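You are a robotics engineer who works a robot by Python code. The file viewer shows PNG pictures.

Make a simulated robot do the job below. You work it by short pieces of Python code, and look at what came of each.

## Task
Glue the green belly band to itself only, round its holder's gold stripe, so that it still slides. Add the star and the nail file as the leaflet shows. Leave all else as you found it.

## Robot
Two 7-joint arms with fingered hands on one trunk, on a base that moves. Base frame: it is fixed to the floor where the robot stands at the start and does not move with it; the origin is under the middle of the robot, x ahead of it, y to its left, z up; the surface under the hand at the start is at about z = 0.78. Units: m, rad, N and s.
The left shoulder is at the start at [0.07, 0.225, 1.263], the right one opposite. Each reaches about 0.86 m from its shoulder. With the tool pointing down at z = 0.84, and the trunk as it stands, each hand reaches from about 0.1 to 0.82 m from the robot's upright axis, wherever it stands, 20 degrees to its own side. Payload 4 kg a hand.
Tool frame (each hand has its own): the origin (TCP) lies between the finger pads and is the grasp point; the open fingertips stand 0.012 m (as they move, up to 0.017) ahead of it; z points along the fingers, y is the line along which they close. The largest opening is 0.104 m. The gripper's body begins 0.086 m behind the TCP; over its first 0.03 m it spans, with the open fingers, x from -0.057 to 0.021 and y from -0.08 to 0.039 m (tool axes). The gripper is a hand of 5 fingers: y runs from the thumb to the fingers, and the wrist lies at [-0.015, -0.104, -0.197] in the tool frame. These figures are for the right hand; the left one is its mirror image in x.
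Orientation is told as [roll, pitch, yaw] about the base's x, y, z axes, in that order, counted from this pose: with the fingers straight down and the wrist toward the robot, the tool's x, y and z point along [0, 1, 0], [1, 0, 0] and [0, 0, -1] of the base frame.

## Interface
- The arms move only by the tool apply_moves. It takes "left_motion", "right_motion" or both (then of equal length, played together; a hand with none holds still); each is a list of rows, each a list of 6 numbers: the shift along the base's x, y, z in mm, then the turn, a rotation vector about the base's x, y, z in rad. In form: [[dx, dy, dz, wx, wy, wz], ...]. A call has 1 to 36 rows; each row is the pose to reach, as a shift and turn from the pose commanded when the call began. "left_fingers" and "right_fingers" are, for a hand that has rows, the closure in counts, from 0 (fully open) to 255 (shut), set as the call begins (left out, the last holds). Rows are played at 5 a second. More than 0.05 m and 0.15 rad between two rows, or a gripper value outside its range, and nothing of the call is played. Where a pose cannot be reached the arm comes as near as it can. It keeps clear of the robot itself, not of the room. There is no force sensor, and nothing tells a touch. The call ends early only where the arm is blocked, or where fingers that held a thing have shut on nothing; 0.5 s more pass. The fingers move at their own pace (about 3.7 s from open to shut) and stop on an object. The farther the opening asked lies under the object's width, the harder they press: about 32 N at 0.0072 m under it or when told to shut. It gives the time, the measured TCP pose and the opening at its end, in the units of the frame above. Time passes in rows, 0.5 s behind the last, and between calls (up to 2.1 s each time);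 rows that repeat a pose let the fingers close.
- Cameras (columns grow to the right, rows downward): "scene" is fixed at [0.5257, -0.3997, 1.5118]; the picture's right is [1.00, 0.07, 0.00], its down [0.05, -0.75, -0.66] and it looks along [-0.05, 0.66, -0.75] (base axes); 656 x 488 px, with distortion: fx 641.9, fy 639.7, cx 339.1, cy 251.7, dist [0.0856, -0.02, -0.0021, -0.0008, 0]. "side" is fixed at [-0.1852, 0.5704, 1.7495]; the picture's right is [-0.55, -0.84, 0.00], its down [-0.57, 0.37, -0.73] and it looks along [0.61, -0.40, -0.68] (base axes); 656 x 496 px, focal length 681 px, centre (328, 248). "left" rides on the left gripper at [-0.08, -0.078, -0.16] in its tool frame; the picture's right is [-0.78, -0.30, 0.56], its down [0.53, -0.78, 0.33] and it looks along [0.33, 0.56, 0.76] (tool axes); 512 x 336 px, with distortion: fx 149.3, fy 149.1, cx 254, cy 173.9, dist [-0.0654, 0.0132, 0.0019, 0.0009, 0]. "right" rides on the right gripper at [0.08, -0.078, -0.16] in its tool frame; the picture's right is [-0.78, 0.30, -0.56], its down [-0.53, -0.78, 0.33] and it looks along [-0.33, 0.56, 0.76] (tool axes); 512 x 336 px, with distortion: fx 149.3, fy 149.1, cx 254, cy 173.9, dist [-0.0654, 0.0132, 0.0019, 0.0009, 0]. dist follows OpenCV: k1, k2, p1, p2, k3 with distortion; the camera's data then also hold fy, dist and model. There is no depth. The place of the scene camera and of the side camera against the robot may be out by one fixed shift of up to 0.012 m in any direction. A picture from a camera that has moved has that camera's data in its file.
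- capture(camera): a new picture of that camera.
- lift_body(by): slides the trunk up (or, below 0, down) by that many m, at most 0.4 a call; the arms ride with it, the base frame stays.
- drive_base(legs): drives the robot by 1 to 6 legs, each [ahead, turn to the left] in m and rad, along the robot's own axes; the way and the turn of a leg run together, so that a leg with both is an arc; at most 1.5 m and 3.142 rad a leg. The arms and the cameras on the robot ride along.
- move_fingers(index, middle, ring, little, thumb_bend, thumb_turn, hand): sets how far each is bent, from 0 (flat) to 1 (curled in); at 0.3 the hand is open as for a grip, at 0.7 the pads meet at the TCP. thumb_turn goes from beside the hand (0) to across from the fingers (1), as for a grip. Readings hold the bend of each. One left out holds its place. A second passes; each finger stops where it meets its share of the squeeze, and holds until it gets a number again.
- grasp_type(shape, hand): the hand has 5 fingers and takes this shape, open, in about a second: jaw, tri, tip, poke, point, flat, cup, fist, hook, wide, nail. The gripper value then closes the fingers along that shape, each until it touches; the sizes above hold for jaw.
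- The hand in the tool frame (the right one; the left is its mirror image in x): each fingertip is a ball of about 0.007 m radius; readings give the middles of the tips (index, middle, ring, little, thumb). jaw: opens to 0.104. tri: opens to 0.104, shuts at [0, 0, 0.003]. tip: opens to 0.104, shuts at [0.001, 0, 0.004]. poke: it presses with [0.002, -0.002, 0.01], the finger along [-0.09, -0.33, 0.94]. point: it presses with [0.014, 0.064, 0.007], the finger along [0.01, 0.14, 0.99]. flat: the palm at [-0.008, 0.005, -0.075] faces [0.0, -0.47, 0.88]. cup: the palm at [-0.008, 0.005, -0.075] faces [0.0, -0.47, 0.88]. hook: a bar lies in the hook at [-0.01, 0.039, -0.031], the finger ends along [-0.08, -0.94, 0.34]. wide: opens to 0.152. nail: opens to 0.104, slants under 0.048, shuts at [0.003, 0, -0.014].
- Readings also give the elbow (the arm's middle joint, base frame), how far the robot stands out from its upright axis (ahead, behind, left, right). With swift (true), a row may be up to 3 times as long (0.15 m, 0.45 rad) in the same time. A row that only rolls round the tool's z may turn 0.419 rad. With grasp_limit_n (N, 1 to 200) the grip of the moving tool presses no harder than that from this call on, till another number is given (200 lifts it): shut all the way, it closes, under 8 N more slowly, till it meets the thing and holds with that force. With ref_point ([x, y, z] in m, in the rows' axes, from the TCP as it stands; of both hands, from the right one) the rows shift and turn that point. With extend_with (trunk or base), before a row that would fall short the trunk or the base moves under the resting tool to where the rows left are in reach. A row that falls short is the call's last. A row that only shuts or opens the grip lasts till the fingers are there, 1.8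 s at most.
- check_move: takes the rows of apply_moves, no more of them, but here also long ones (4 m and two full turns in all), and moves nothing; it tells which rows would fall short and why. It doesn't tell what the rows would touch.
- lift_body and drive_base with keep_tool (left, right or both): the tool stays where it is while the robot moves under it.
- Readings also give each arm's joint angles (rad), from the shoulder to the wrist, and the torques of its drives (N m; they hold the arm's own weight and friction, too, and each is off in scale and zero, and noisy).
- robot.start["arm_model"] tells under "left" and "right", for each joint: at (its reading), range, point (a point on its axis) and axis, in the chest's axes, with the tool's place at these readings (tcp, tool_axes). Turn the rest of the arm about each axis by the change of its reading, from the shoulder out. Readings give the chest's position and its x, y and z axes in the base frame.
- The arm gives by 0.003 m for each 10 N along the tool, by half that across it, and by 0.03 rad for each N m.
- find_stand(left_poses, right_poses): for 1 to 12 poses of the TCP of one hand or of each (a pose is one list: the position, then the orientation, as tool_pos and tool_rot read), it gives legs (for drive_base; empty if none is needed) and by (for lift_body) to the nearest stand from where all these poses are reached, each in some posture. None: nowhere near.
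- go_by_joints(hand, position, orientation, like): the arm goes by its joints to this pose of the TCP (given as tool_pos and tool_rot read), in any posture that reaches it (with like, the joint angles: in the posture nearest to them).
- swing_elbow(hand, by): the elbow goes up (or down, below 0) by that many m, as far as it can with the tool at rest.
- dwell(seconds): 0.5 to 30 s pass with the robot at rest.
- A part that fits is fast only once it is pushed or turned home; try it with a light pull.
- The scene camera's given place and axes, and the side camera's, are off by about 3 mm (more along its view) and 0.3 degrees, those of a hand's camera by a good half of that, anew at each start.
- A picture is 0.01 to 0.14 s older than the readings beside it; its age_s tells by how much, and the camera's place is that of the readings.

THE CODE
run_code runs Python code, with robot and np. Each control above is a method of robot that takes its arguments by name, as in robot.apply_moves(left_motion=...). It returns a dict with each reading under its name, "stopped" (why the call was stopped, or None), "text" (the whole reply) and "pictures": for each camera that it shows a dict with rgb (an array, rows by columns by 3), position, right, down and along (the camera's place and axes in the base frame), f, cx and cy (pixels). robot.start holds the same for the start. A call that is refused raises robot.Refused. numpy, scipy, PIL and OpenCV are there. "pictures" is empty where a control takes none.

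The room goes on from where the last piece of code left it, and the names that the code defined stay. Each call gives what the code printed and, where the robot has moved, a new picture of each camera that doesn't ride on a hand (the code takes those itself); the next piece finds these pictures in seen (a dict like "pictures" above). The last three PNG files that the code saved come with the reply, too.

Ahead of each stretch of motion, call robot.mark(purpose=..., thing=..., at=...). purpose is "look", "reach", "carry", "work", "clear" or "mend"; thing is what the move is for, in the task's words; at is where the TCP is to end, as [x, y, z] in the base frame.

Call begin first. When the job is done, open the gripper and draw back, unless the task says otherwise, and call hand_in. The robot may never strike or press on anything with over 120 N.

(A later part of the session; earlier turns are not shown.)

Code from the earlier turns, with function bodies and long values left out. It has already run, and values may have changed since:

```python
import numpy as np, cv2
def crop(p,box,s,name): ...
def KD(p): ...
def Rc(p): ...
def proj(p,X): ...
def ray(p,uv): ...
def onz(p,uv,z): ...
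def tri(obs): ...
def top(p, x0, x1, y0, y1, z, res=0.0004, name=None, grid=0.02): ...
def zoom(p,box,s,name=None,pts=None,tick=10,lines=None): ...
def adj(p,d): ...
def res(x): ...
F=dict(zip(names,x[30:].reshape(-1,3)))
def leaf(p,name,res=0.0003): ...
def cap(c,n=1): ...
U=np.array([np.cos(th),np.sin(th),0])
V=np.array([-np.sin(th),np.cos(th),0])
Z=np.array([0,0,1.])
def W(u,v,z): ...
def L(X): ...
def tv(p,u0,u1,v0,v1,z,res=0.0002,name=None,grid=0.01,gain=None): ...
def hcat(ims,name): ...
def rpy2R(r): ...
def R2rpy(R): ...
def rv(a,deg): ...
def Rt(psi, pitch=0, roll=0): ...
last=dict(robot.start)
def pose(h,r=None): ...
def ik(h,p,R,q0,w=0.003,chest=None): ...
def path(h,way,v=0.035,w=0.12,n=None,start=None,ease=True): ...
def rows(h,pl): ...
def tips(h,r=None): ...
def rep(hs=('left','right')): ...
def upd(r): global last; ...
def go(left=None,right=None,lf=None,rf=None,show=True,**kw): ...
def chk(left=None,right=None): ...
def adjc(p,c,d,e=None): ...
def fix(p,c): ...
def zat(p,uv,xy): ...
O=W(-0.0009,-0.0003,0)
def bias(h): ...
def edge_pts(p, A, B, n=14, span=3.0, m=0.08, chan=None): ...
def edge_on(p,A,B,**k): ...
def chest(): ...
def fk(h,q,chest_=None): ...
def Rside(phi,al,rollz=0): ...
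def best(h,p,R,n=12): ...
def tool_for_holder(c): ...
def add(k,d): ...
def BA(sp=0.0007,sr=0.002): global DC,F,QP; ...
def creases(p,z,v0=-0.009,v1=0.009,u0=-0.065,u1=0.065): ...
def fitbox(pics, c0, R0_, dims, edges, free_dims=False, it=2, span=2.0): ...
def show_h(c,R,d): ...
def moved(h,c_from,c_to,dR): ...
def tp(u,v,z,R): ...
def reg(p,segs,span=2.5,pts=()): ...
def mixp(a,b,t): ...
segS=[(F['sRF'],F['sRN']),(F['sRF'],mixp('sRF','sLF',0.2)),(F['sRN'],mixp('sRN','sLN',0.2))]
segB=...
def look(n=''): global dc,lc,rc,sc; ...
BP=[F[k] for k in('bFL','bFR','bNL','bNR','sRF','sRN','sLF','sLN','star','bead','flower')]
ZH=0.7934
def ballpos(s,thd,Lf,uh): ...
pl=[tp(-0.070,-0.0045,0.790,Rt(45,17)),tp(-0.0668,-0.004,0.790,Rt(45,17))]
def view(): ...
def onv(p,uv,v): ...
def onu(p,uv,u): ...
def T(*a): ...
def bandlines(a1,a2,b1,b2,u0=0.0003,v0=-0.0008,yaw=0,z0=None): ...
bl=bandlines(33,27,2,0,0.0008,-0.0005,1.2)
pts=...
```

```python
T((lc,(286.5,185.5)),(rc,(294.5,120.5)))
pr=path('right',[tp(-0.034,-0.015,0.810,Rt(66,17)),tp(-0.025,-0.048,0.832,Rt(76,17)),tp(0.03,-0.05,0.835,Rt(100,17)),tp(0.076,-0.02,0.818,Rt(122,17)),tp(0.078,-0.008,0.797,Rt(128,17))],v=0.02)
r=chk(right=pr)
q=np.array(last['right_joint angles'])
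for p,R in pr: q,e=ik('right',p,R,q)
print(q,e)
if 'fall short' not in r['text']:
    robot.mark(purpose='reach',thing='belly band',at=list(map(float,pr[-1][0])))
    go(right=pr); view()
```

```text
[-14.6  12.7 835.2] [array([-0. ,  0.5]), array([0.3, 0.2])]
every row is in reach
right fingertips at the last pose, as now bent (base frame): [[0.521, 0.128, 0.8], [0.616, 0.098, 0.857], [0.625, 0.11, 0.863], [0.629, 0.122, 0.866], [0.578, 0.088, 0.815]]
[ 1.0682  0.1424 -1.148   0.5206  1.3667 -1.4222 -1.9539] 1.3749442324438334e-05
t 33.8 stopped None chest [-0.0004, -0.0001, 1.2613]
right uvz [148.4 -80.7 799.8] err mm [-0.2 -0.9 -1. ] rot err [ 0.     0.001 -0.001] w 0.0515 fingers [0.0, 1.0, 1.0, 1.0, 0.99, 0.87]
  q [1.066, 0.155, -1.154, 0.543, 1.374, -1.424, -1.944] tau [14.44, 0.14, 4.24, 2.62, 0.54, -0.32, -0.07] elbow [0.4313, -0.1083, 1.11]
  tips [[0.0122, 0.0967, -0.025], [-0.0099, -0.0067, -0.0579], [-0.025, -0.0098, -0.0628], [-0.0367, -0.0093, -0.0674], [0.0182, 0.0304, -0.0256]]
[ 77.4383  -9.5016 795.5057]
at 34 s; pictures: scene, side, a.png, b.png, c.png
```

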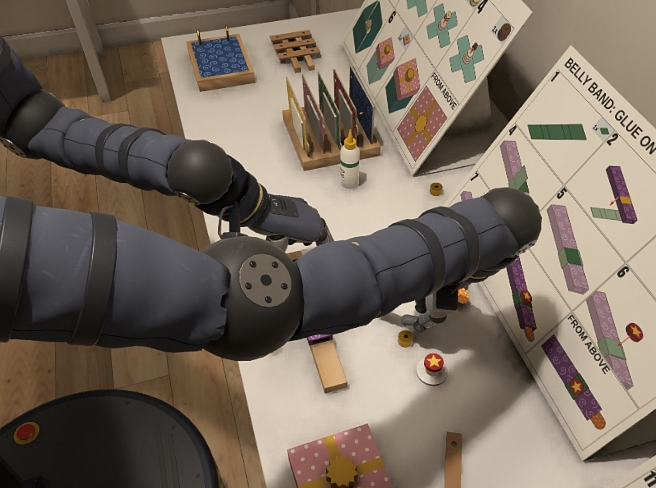

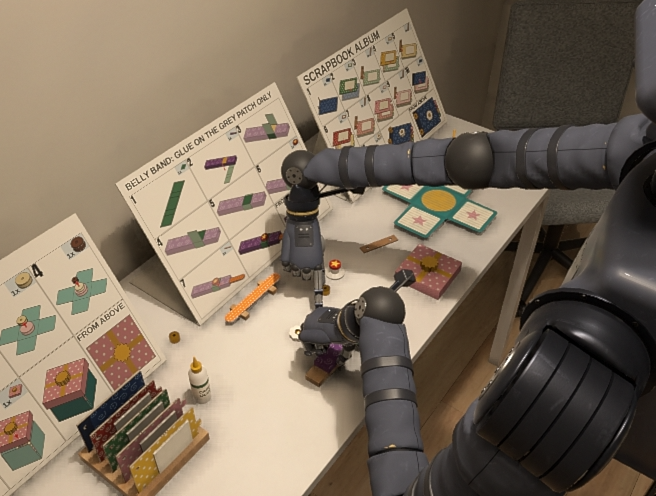

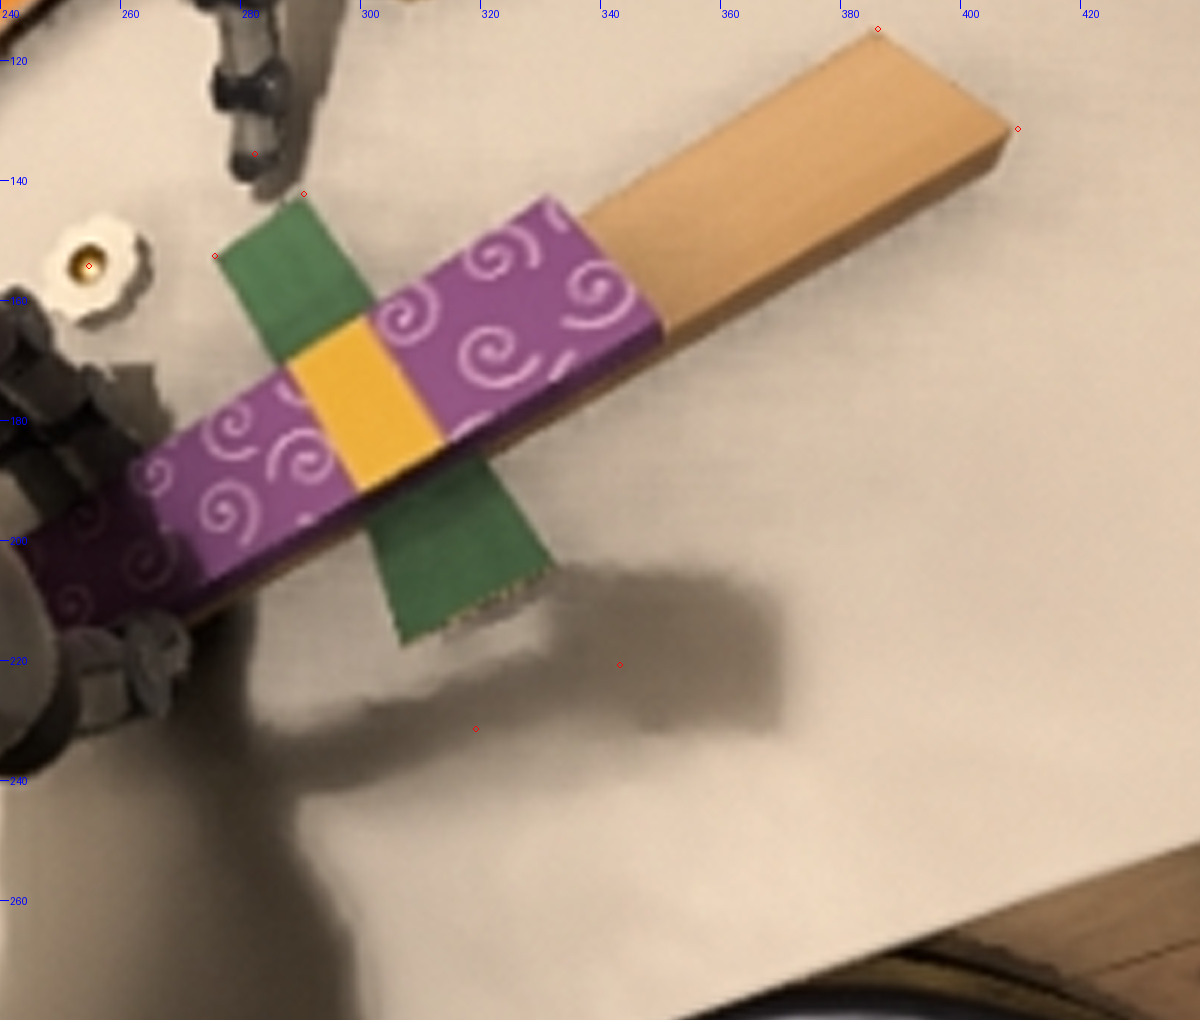

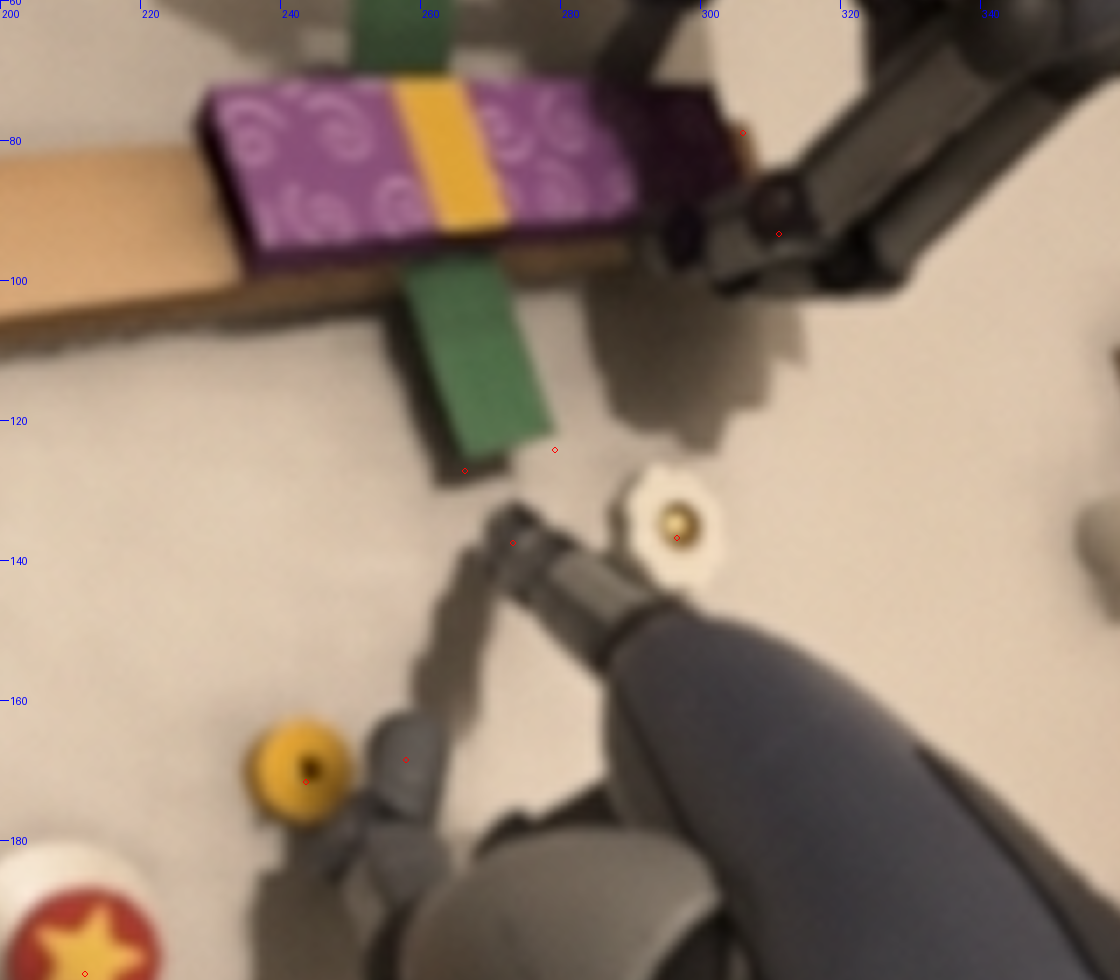

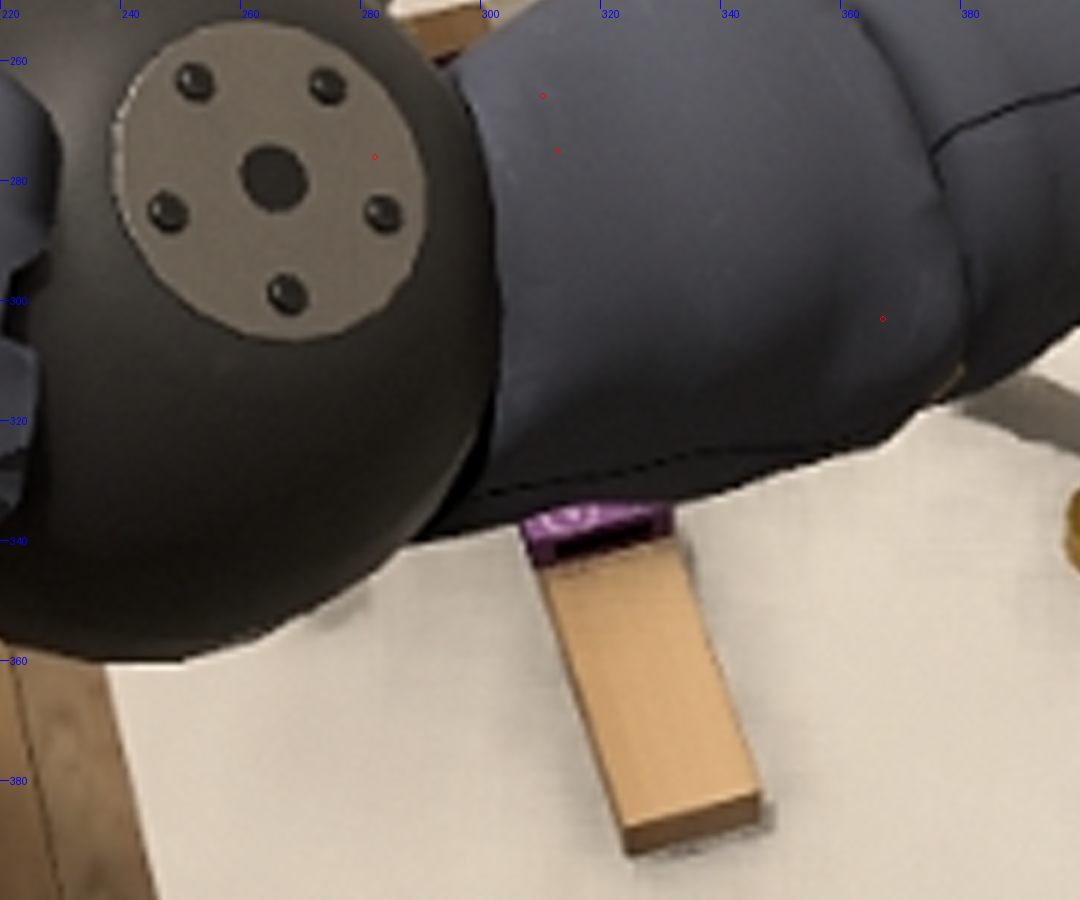

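```python
rep(('left',))
print(L(onv(lc,(306.6,217.8),0.0122))*1000,L(onv(lc,(333.2,204.6),-0.0138))*1000)
segB2=[segB[0],segB[2],segB[3]]
lcr=reg(lc,segS[:2],pts=[(F['flower'],(254.4,153.8))])
rcr=reg(rc,[(F['sRF'],mixp('sRF','sLF',0.25)),(F['sRN'],mixp('sRN','sLN',0.25)),segS[0]],span=4,pts=[(F['flower'],(297.0,134.7)),(F['bead'],(244.5,169.6)),(F['star'],(212.4,197.0))])
T((lcr,(275.8,152.8)),(rcr,(279.6,122.2))); T((lcr,(290.3,142.6)),(rcr,(266.8,125.6)))
T((lcr,(281.3,139.6)),(rcr,(273.6,131.5)))
bl=bandlines(45,3,0,0,0.0005,-0.0008,0)
zoom(rcr,(180,20,330,150),7,'a.png',lines=bl); zoom(lcr,(265,115,345,225),10,'b.png',lines=bl)
```

```text
t 33.8 stopped None chest [-0.0004, -0.0001, 1.2613]
left uvz [ -0.4  62.2 807.8] err mm [-0.6 -1.   1.3] rot err [-0.001  0.005  0.003] w 0.0259 tri [0.61, 0.61, 1.0, 1.0, 0.59, 1.0]
  q [0.236, 0.119, -0.838, 1.763, -0.209, -1.382, 0.852] tau [8.19, -3.13, 1.37, 6.12, -0.42, 0.57, -0.06] elbow [0.0583, 0.2908, 0.944]
  tips [[-0.0084, 0.0186, 0.0042], [0.0095, 0.0193, 0.0046], [0.0253, -0.0041, -0.0645], [0.037, -0.0049, -0.0698], [0.0, -0.0233, 0.0024]]
[-47.4256  12.2    822.7301] [-400.9583  -13.8    2529.9547]
reg [-0.0005 -0.0003 -0.0004 -0.0006  0.0005  0.0003] 16 0.3019001526021067
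reg [ 0.0021 -0.0001 -0.0008 -0.0006 -0.0012 -0.004 ] 24 2.0274722087835904
[ 59.1  12.2 793.2] [array([-0.3, -0. ]), array([-0.2, -0. ])]
[ 59.6 -13.1 792.5] [array([-0.2, -0. ]), array([-0.2, -0. ])]
[ 71.6  -5.5 794.8] [array([0.4, 0.1]), array([0.4, 0.1])]
at 34 s; pictures: a.png, b.png
```

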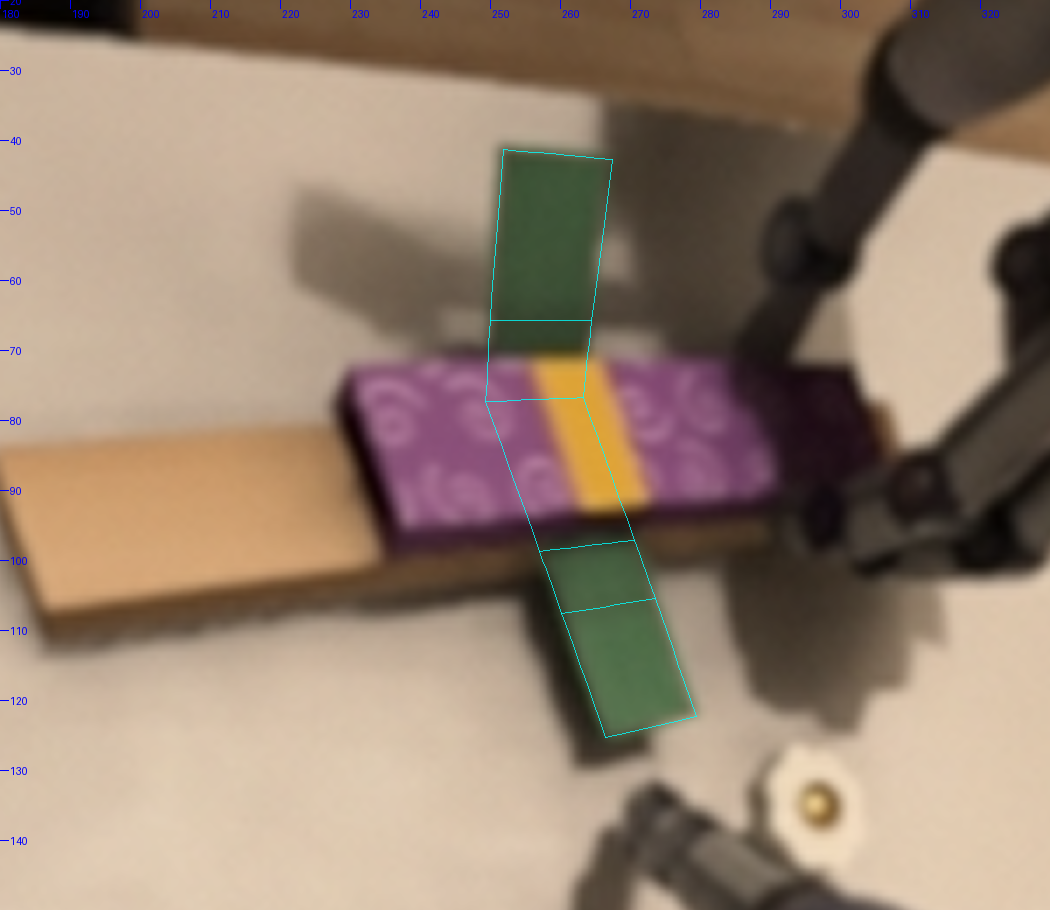

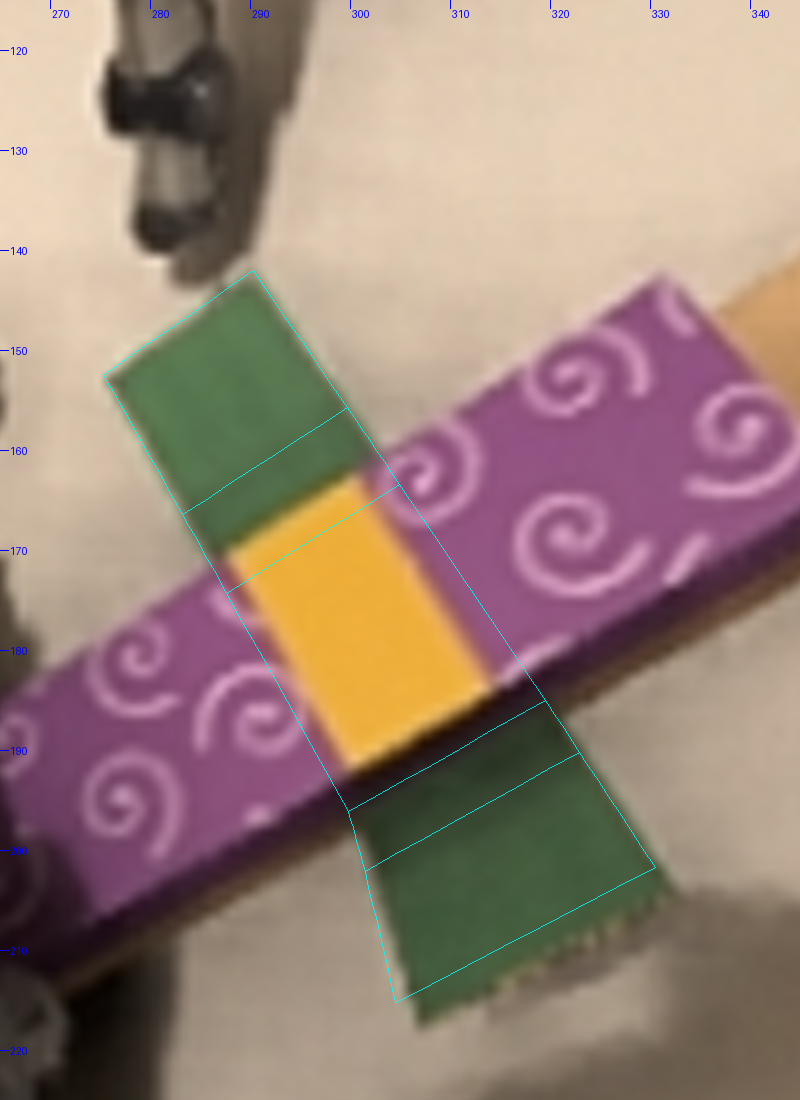

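```python
robot.mark(purpose='work',thing='belly band',at=list(map(float,tp(0.0118,-0.003,0.814,Rt(115,25))[0])))
pl=[tp(0.0755,-0.005,0.7925,Rt(129,17)),tp(0.071,-0.003,0.790,Rt(130,17)),tp(0.0672,-0.002,0.7898,Rt(130,17))]
for t in(2,7,14,22,31,40,48,55):
    u,z=ballpos(1,t,0.042,0.0174); pl.append(tp(u+0.0008,-0.002,z,Rt(130,17)))
for t,r_,ps in((63,0.0355,128),(72,0.033,126),(81,0.031,123),(90,0.029,120)):
    a=np.radians(t); pl.append(tp(0.018+r_*np.cos(a)+0.0078*np.sin(a),-0.002,ZH+0.0008+r_*np.sin(a)-0.0078*np.cos(a),Rt(ps,17)))
for t,r_ in((102,0.0142),(115,0.013),(128,0.0118),(140,0.0106)):
    a=np.radians(t); f=(t-90)/90; pl.append(tp(0.0175+r_*np.cos(a)+0.0076*np.sin(a),-0.002,0.808+r_*np.sin(a)-0.0076*np.cos(a),Rt(120-5*f,17+8*f)))
r=chk(right=pl)
def view():
    look()
    zoom(lc,(240,110,400,250),7,'a.png',tick=20,pts=BP+list(tips('right')))
    zoom(rc,(190,70,350,210),7,'b.png',tick=20,pts=list(tips('right'))+BP)
    zoom(sc,(220,250,400,400),6,'c.png',tick=20,pts=list(tips('right'))+list(tips('left')))
    print(L(tips('right')[0])*1000)
if 'fall short' not in r['text']:
    go(right=pl); view()
```

```text
every row is in reach
right fingertips at the last pose, as now bent (base frame): [[0.466, 0.108, 0.819], [0.544, 0.068, 0.887], [0.554, 0.079, 0.893], [0.561, 0.089, 0.897], [0.507, 0.063, 0.844]]
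t 38.1 stopped None chest [0.0001, 0.0, 1.2632]
right uvz [ 69.5 -85.2 829. ] err mm [-0.5 -0.1 -3.2] rot err [-0.002  0.001 -0.001] w 0.0487 fingers [0.02, 1.0, 1.0, 1.0, 0.99, 0.87]
  q [0.93, 0.485, -1.18, 1.314, 1.281, -1.415, -1.33] tau [12.06, 0.88, 6.39, 2.83, 0.46, -0.4, -0.09] elbow [0.4248, -0.223, 1.0899]
  tips [[0.0115, 0.0942, -0.0208], [-0.0099, -0.0067, -0.0579], [-0.025, -0.0098, -0.0628], [-0.0367, -0.0093, -0.0674], [0.0182, 0.0304, -0.0256]]
[ 15.7553  -5.7273 813.873 ]
at 38 s; pictures: scene, side, a.png, b.png, c.png
```

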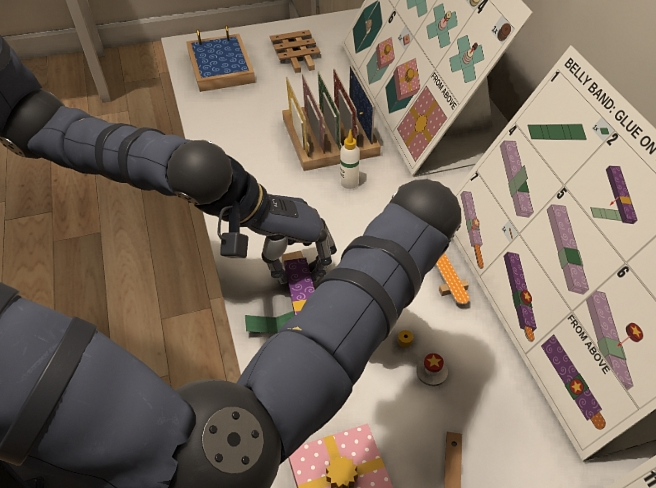

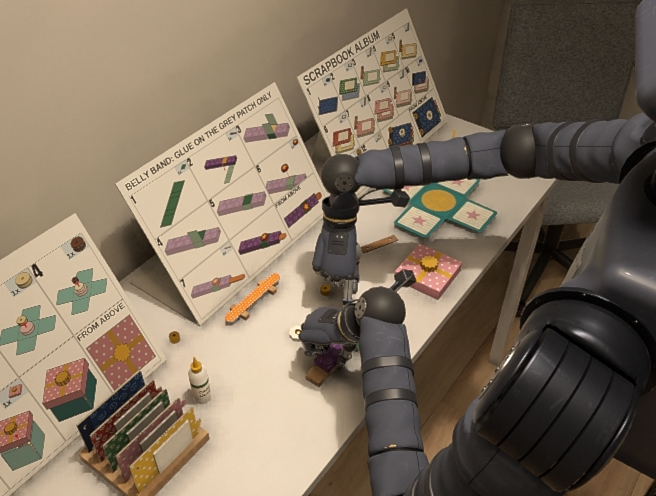

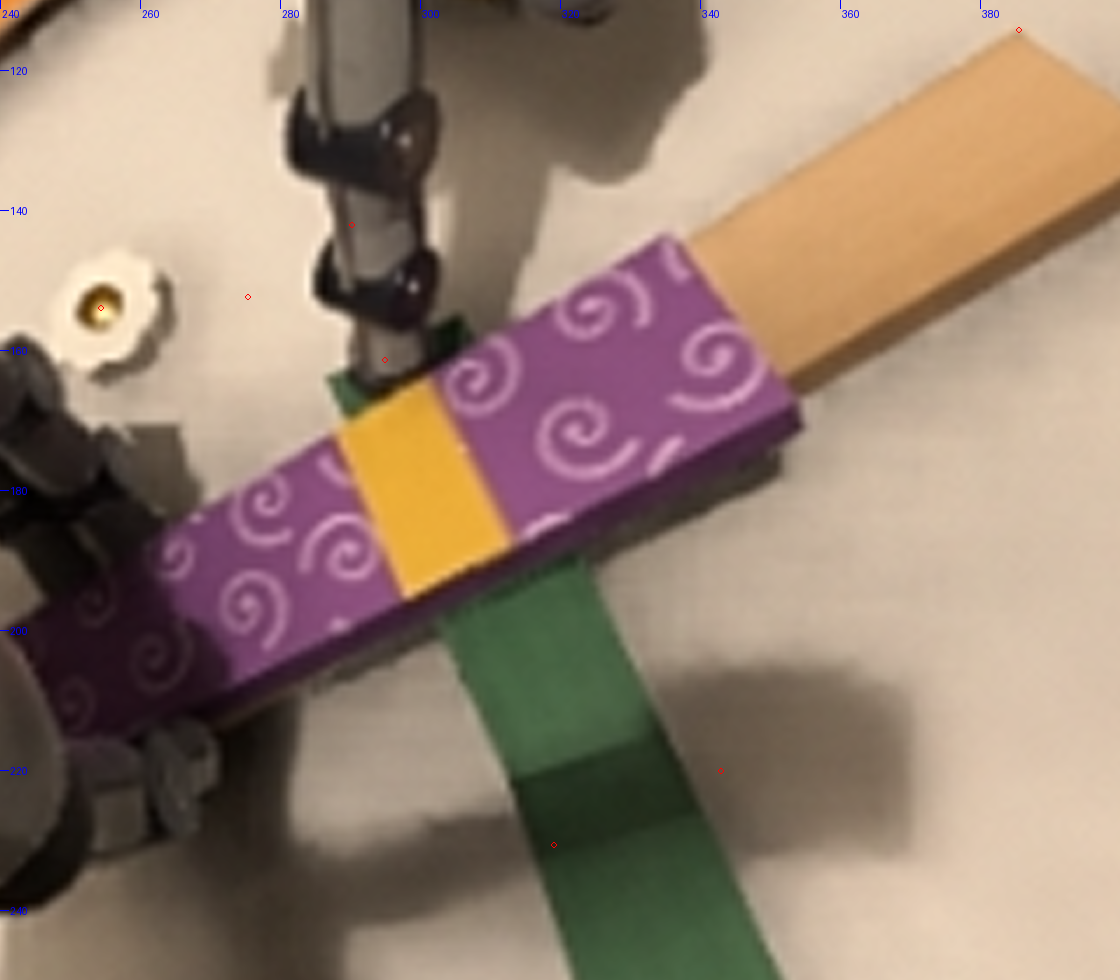

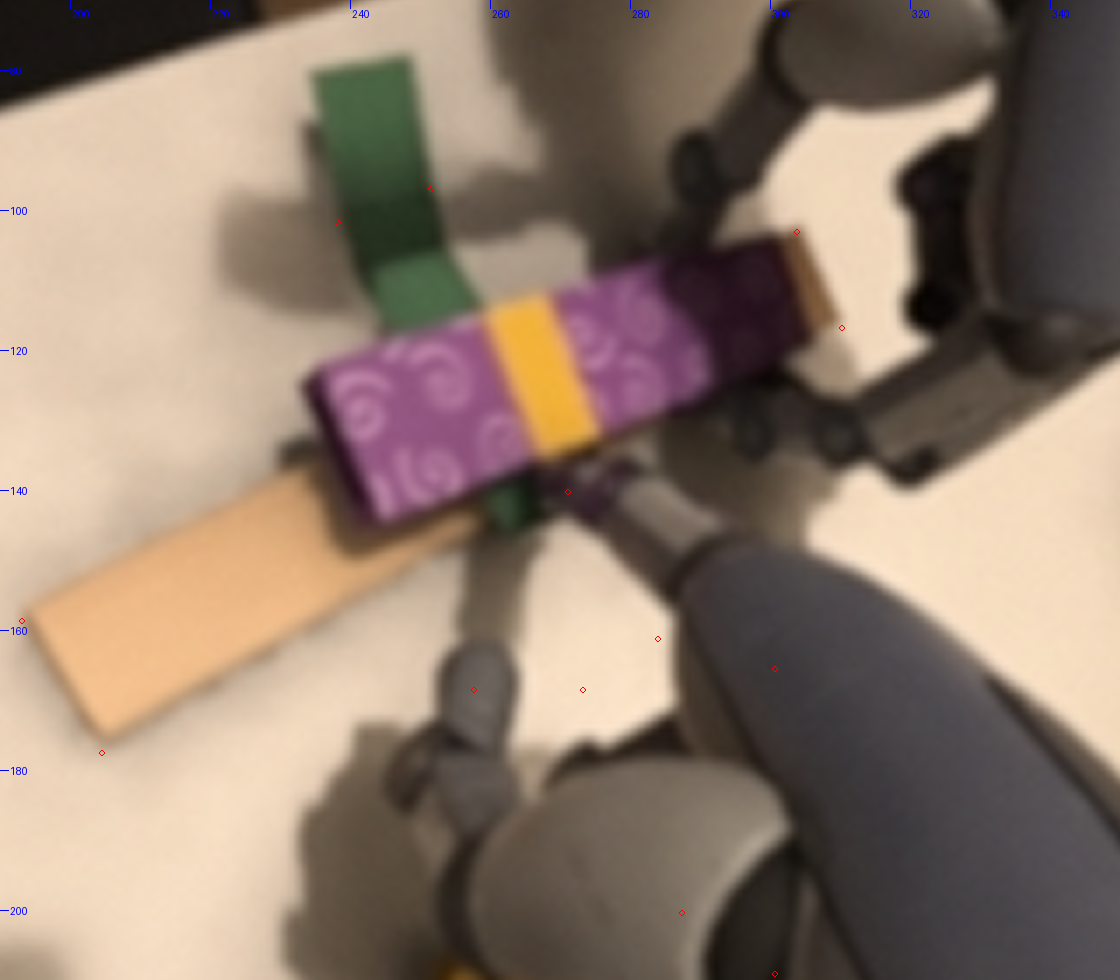

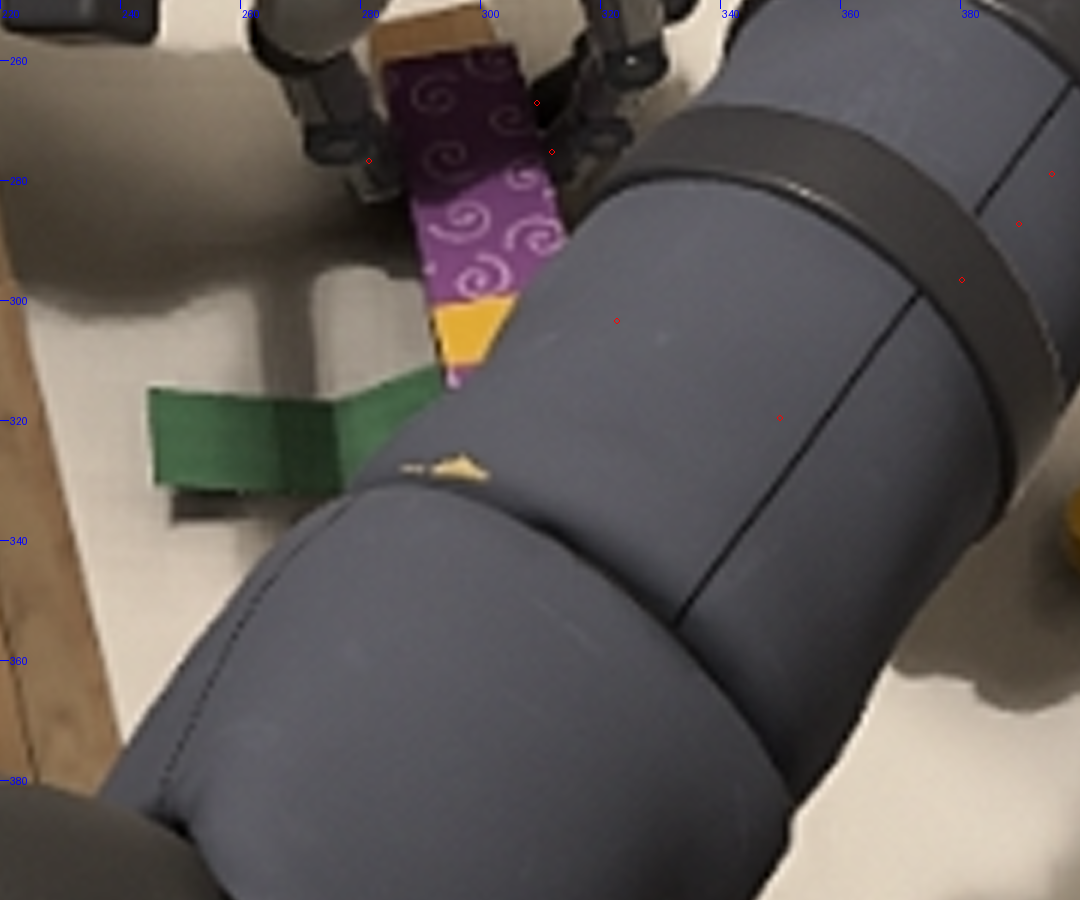

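```python
rep()
zoom(lc,(255,130,375,290),7,'a.png',tick=10,pts=list(tips('right')))
zoom(rc,(215,65,315,165),11,'b.png',tick=10)
zoom(lc,(275,135,320,180),22,'c.png',tick=5)
```

```text
t 38.1 stopped None chest [0.0001, 0.0, 1.2632]
left uvz [ -0.9  62.1 807.6] err mm [-1.1 -1.1  1.1] rot err [-0.001  0.005  0.001] w 0.0265 tri [0.62, 0.61, 1.0, 1.0, 0.58, 1.0]
  q [0.234, 0.119, -0.84, 1.761, -0.211, -1.379, 0.852] tau [8.86, -2.99, 1.4, 6.2, -0.66, 0.61, -0.01] elbow [0.0585, 0.2892, 0.9459]
  tips [[-0.0078, 0.0177, 0.0045], [0.0082, 0.0181, 0.0045], [0.0253, -0.0041, -0.0645], [0.037, -0.0049, -0.0698], [0.0004, -0.0243, 0.0033]]
right uvz [ 69.5 -85.2 829. ] err mm [-0.5 -0.1 -3.2] rot err [-0.002  0.001 -0.001] w 0.0487 fingers [0.02, 1.0, 1.0, 1.0, 0.99, 0.87]
  q [0.93, 0.485, -1.18, 1.314, 1.281, -1.415, -1.33] tau [12.06, 0.88, 6.39, 2.83, 0.46, -0.4, -0.09] elbow [0.4248, -0.223, 1.0899]
  tips [[0.0115, 0.0942, -0.0208], [-0.0099, -0.0067, -0.0579], [-0.025, -0.0098, -0.0628], [-0.0367, -0.0093, -0.0674], [0.0182, 0.0304, -0.0256]]
at 38 s; pictures: a.png, b.png, c.png
```

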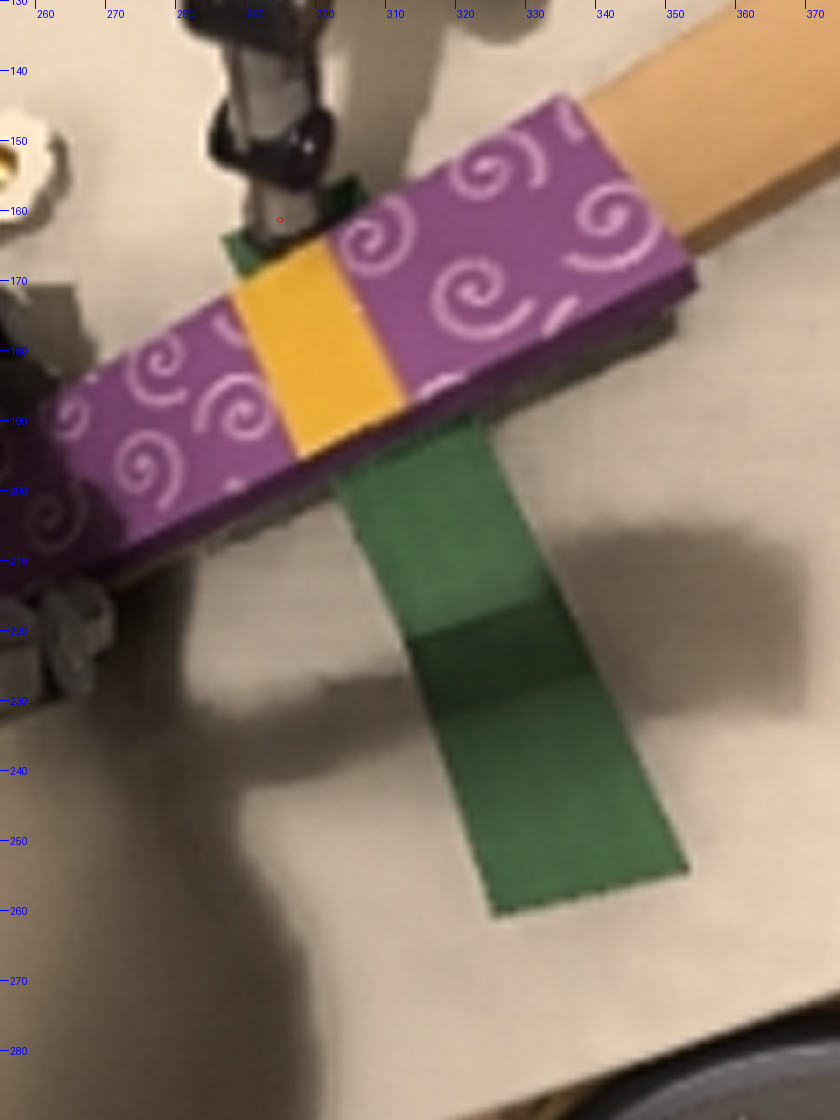

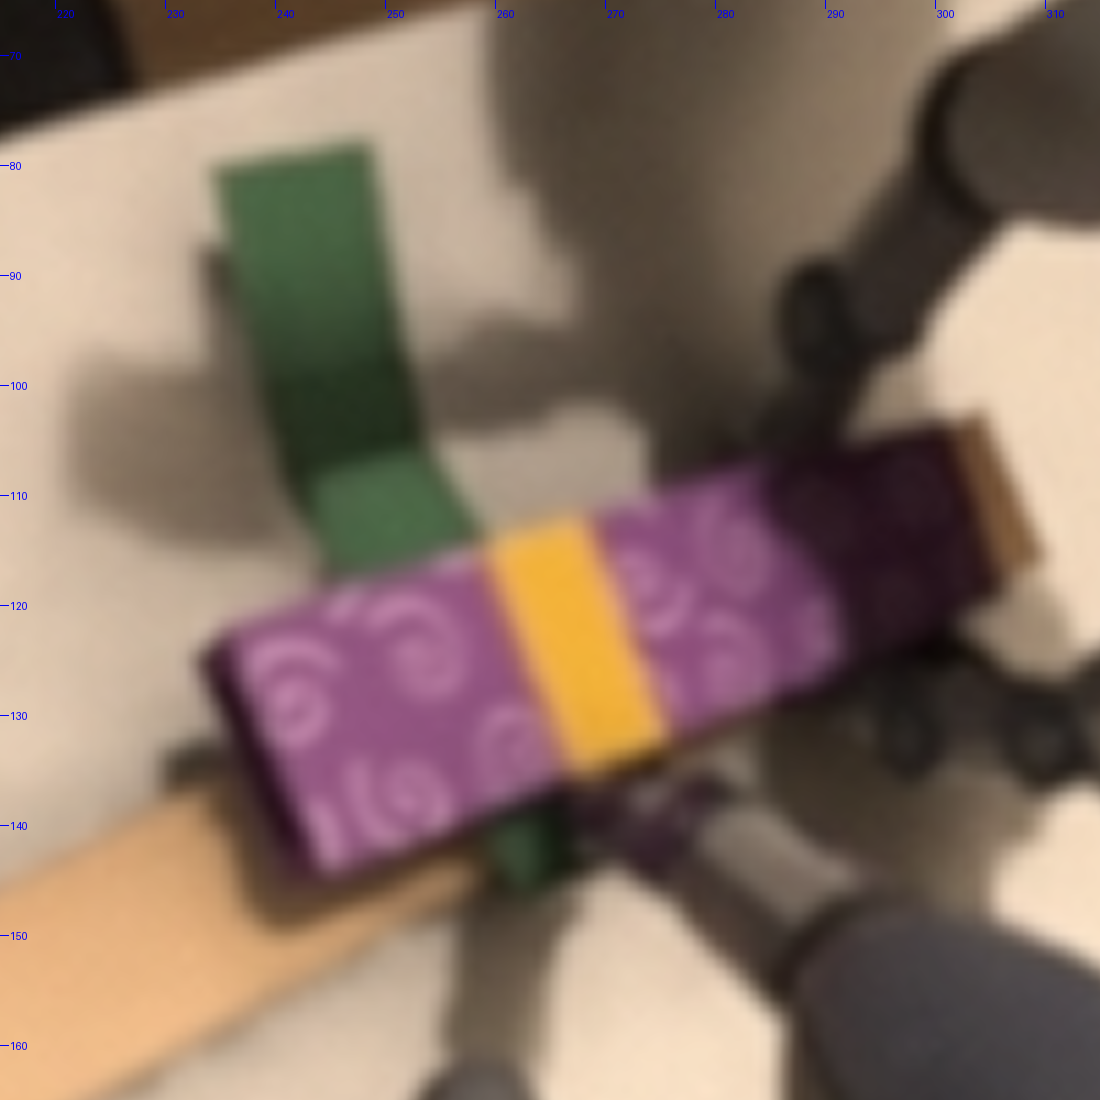

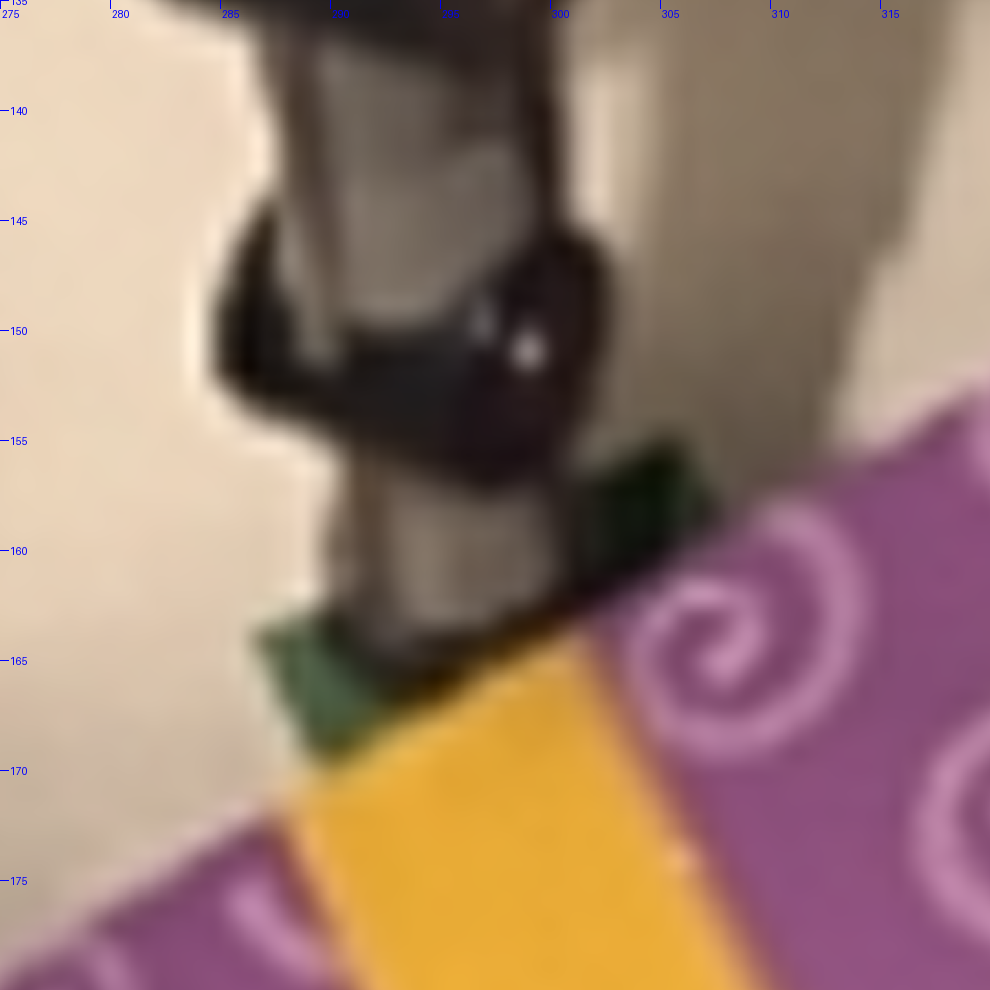

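```python
lcr=reg(lc,segS[:2],pts=[(F['flower'],(254.3,153.5))])
rcr=reg(rc,[(F['sRF'],mixp('sRF','sLF',0.25)),(F['sRN'],mixp('sRN','sLN',0.2)),segS[0],(F['sLF'],F['sLN'])],span=4)
print('band'); 
T((lcr,(325.0,261.3)),(rcr,(249.0,77.5)),(sc,(244.5,314.3)))
T((lcr,(353.8,254.5)),(rcr,(234.0,80.0)),(sc,(245.5,331.0)))
T((lcr,(312.3,221.6)),(rcr,(253.5,105.5)),(sc,(275.8,316.8)))
T((lcr,(334.2,213.8)),(rcr,(242.3,109.0)),(sc,(277.3,332.3)))
T((lcr,(305.9,154.8)),(rcr,(261.5,146.8)))
print('holder')
a=T((lcr,(335.6,143.0)),(rcr,(244.5,145.0))); b=T((lcr,(354.2,167.0)),(rcr,(235.3,122.5)))
T((lcr,(301.3,163.4)),(rcr,(267.3,136.0)));T((lcr,(287.6,171.3)),(rcr,(276.0,132.5)));T((lcr,(297.7,195.8)),(rcr,(268.3,111.7)),(sc,(292,301)));T((lcr,(313.3,187.5)),(rcr,(259,114.2)),(sc,(294,311.3)))
print(L(onz(sc,(283.6,259.8),0.804))*1000,L(onz(sc,(305.8,257.0),0.804))*1000)
T((sc,(283.6,259.8)),(rcr,(301.3,103.3)));T((sc,(305.8,257.0)),(rcr,(306.3,118.8)))
```

```text
reg [-0.0006 -0.0001 -0.0001 -0.0007  0.0004  0.0007] 16 0.35450164188976874
reg [ 0.0034 -0.0011  0.0007  0.0006 -0.0005  0.0001] 32 1.9054449172353822
band
[-86.8  21.6 794.9] [array([-0.5, -0.3]), array([-0.5, -0.1]), array([-0. , -0.2])]
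[-90.6  -4.8 793.9] [array([-0.4,  0.1]), array([-0.4, -0. ]), array([ 0.1, -0.3])]
[-46.4  16.1 779.1] [array([ 0.1, -0.2]), array([0.2, 0.1]), array([-0.3,  0.1])]
[-49.3  -8.8 779.5] [array([-0.8,  0. ]), array([-1. , -0.1]), array([ 0.3, -0.6])]
[ 21.  -20.7 802.3] [array([0.3, 0.1]), array([0.2, 0.1])]
holder
[  5.6 -51.2 815.7] [array([-0.3, -0.1]), array([-0.2, -0.1])]
[-27.1 -48.2 817.7] [array([-0.7, -0.2]), array([-0.4, -0.2])]
[  9.6  -9.9 812.5] [array([-0.7, -0.2]), array([-0.5, -0.2])]
[ 11.5   8.5 810.9] [array([-0.6, -0.2]), array([-0.5, -0.1])]
[-22.2  11.7 812.6] [array([-0.4, -0. ]), array([-0.6, -0.1]), array([ 0.2, -0.3])]
[-24.   -7.1 814.9] [array([-0.1,  0.1]), array([-0.5,  0. ]), array([ 0.2, -0.5])]
[-14.8546  92.9217 804.    ] [ 16.9603  88.8982 804.    ]
[-13.2  99.4 797.7] [array([ 0.3, -0.6]), array([-0.6, -0.1])]
[ 17.   89.1 803.7] [array([-0.,  0.]), array([0., 0.])]
at 38 s; pictures: none, as the robot has not moved
```

```python
robot.mark(purpose='mend',thing='belly band',at=list(map(float,tp(0.014,-0.003,0.80,Rt(120,25))[0])))
t1=moved('left',W(-0.003,0.02,0.804),W(-0.008,0.02,0.816),rv(U,3))
t2=moved('left',W(-0.003,0.02,0.804),W(-0.034,0.02,0.824),rv(U,5))
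pl=path('left',[t1,t2],n=7)
pr=path('right',[tp(0.019,-0.005,0.824,Rt(116,23)),tp(0.010,-0.006,0.828,Rt(113,25))],n=7)
go(left=pl,right=pr)
def view():
    look()
    zoom(lc,(220,90,400,260),6,'a.png',tick=20,pts=BP+list(tips('right')))
    zoom(rc,(180,60,350,210),7,'b.png',tick=20,pts=list(tips('right'))+BP)
    zoom(sc,(220,250,400,400),6,'c.png',tick=20,pts=list(tips('right'))+list(tips('left')))
    print(L(tips('right')[0])*1000)
view()
```

```text
t 40.2 stopped None chest [0.0003, 0.0, 1.2632]
left uvz [-30.2  61.3 831.3] err mm [ 0.6 -1.5  1. ] rot err [-0.    -0.002 -0.001] w 0.0277 tri [0.61, 0.61, 1.0, 1.0, 0.58, 1.0]
  q [0.211, 0.103, -0.901, 1.871, -0.304, -1.541, 0.827] tau [8.12, -4.55, 1.23, 6.32, -0.49, 0.44, -0.09] elbow [0.0528, 0.2832, 0.9412]
  tips [[-0.0074, 0.0193, 0.0038], [0.0082, 0.0181, 0.0045], [0.0253, -0.0041, -0.0645], [0.037, -0.0049, -0.0698], [-0.0006, -0.0226, 0.0033]]
right uvz [ 57.3 -92.5 844.1] err mm [-1.8 -0.2 -1.6] rot err [0.    0.002 0.003] w 0.0509 fingers [0.0, 1.0, 1.0, 1.0, 0.99, 0.87]
  q [0.93, 0.525, -1.187, 1.426, 1.225, -1.438, -1.182] tau [12.24, 0.66, 7.34, 2.4, 0.43, 0.02, -0.07] elbow [0.4238, -0.2358, 1.092]
  tips [[0.0118, 0.096, -0.0239], [-0.0099, -0.0067, -0.0579], [-0.025, -0.0098, -0.0628], [-0.0367, -0.0093, -0.0674], [0.0182, 0.0304, -0.0256]]
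[  8.2389  -7.8031 825.3295]
at 40 s; pictures: scene, side, a.png, b.png, c.png
```

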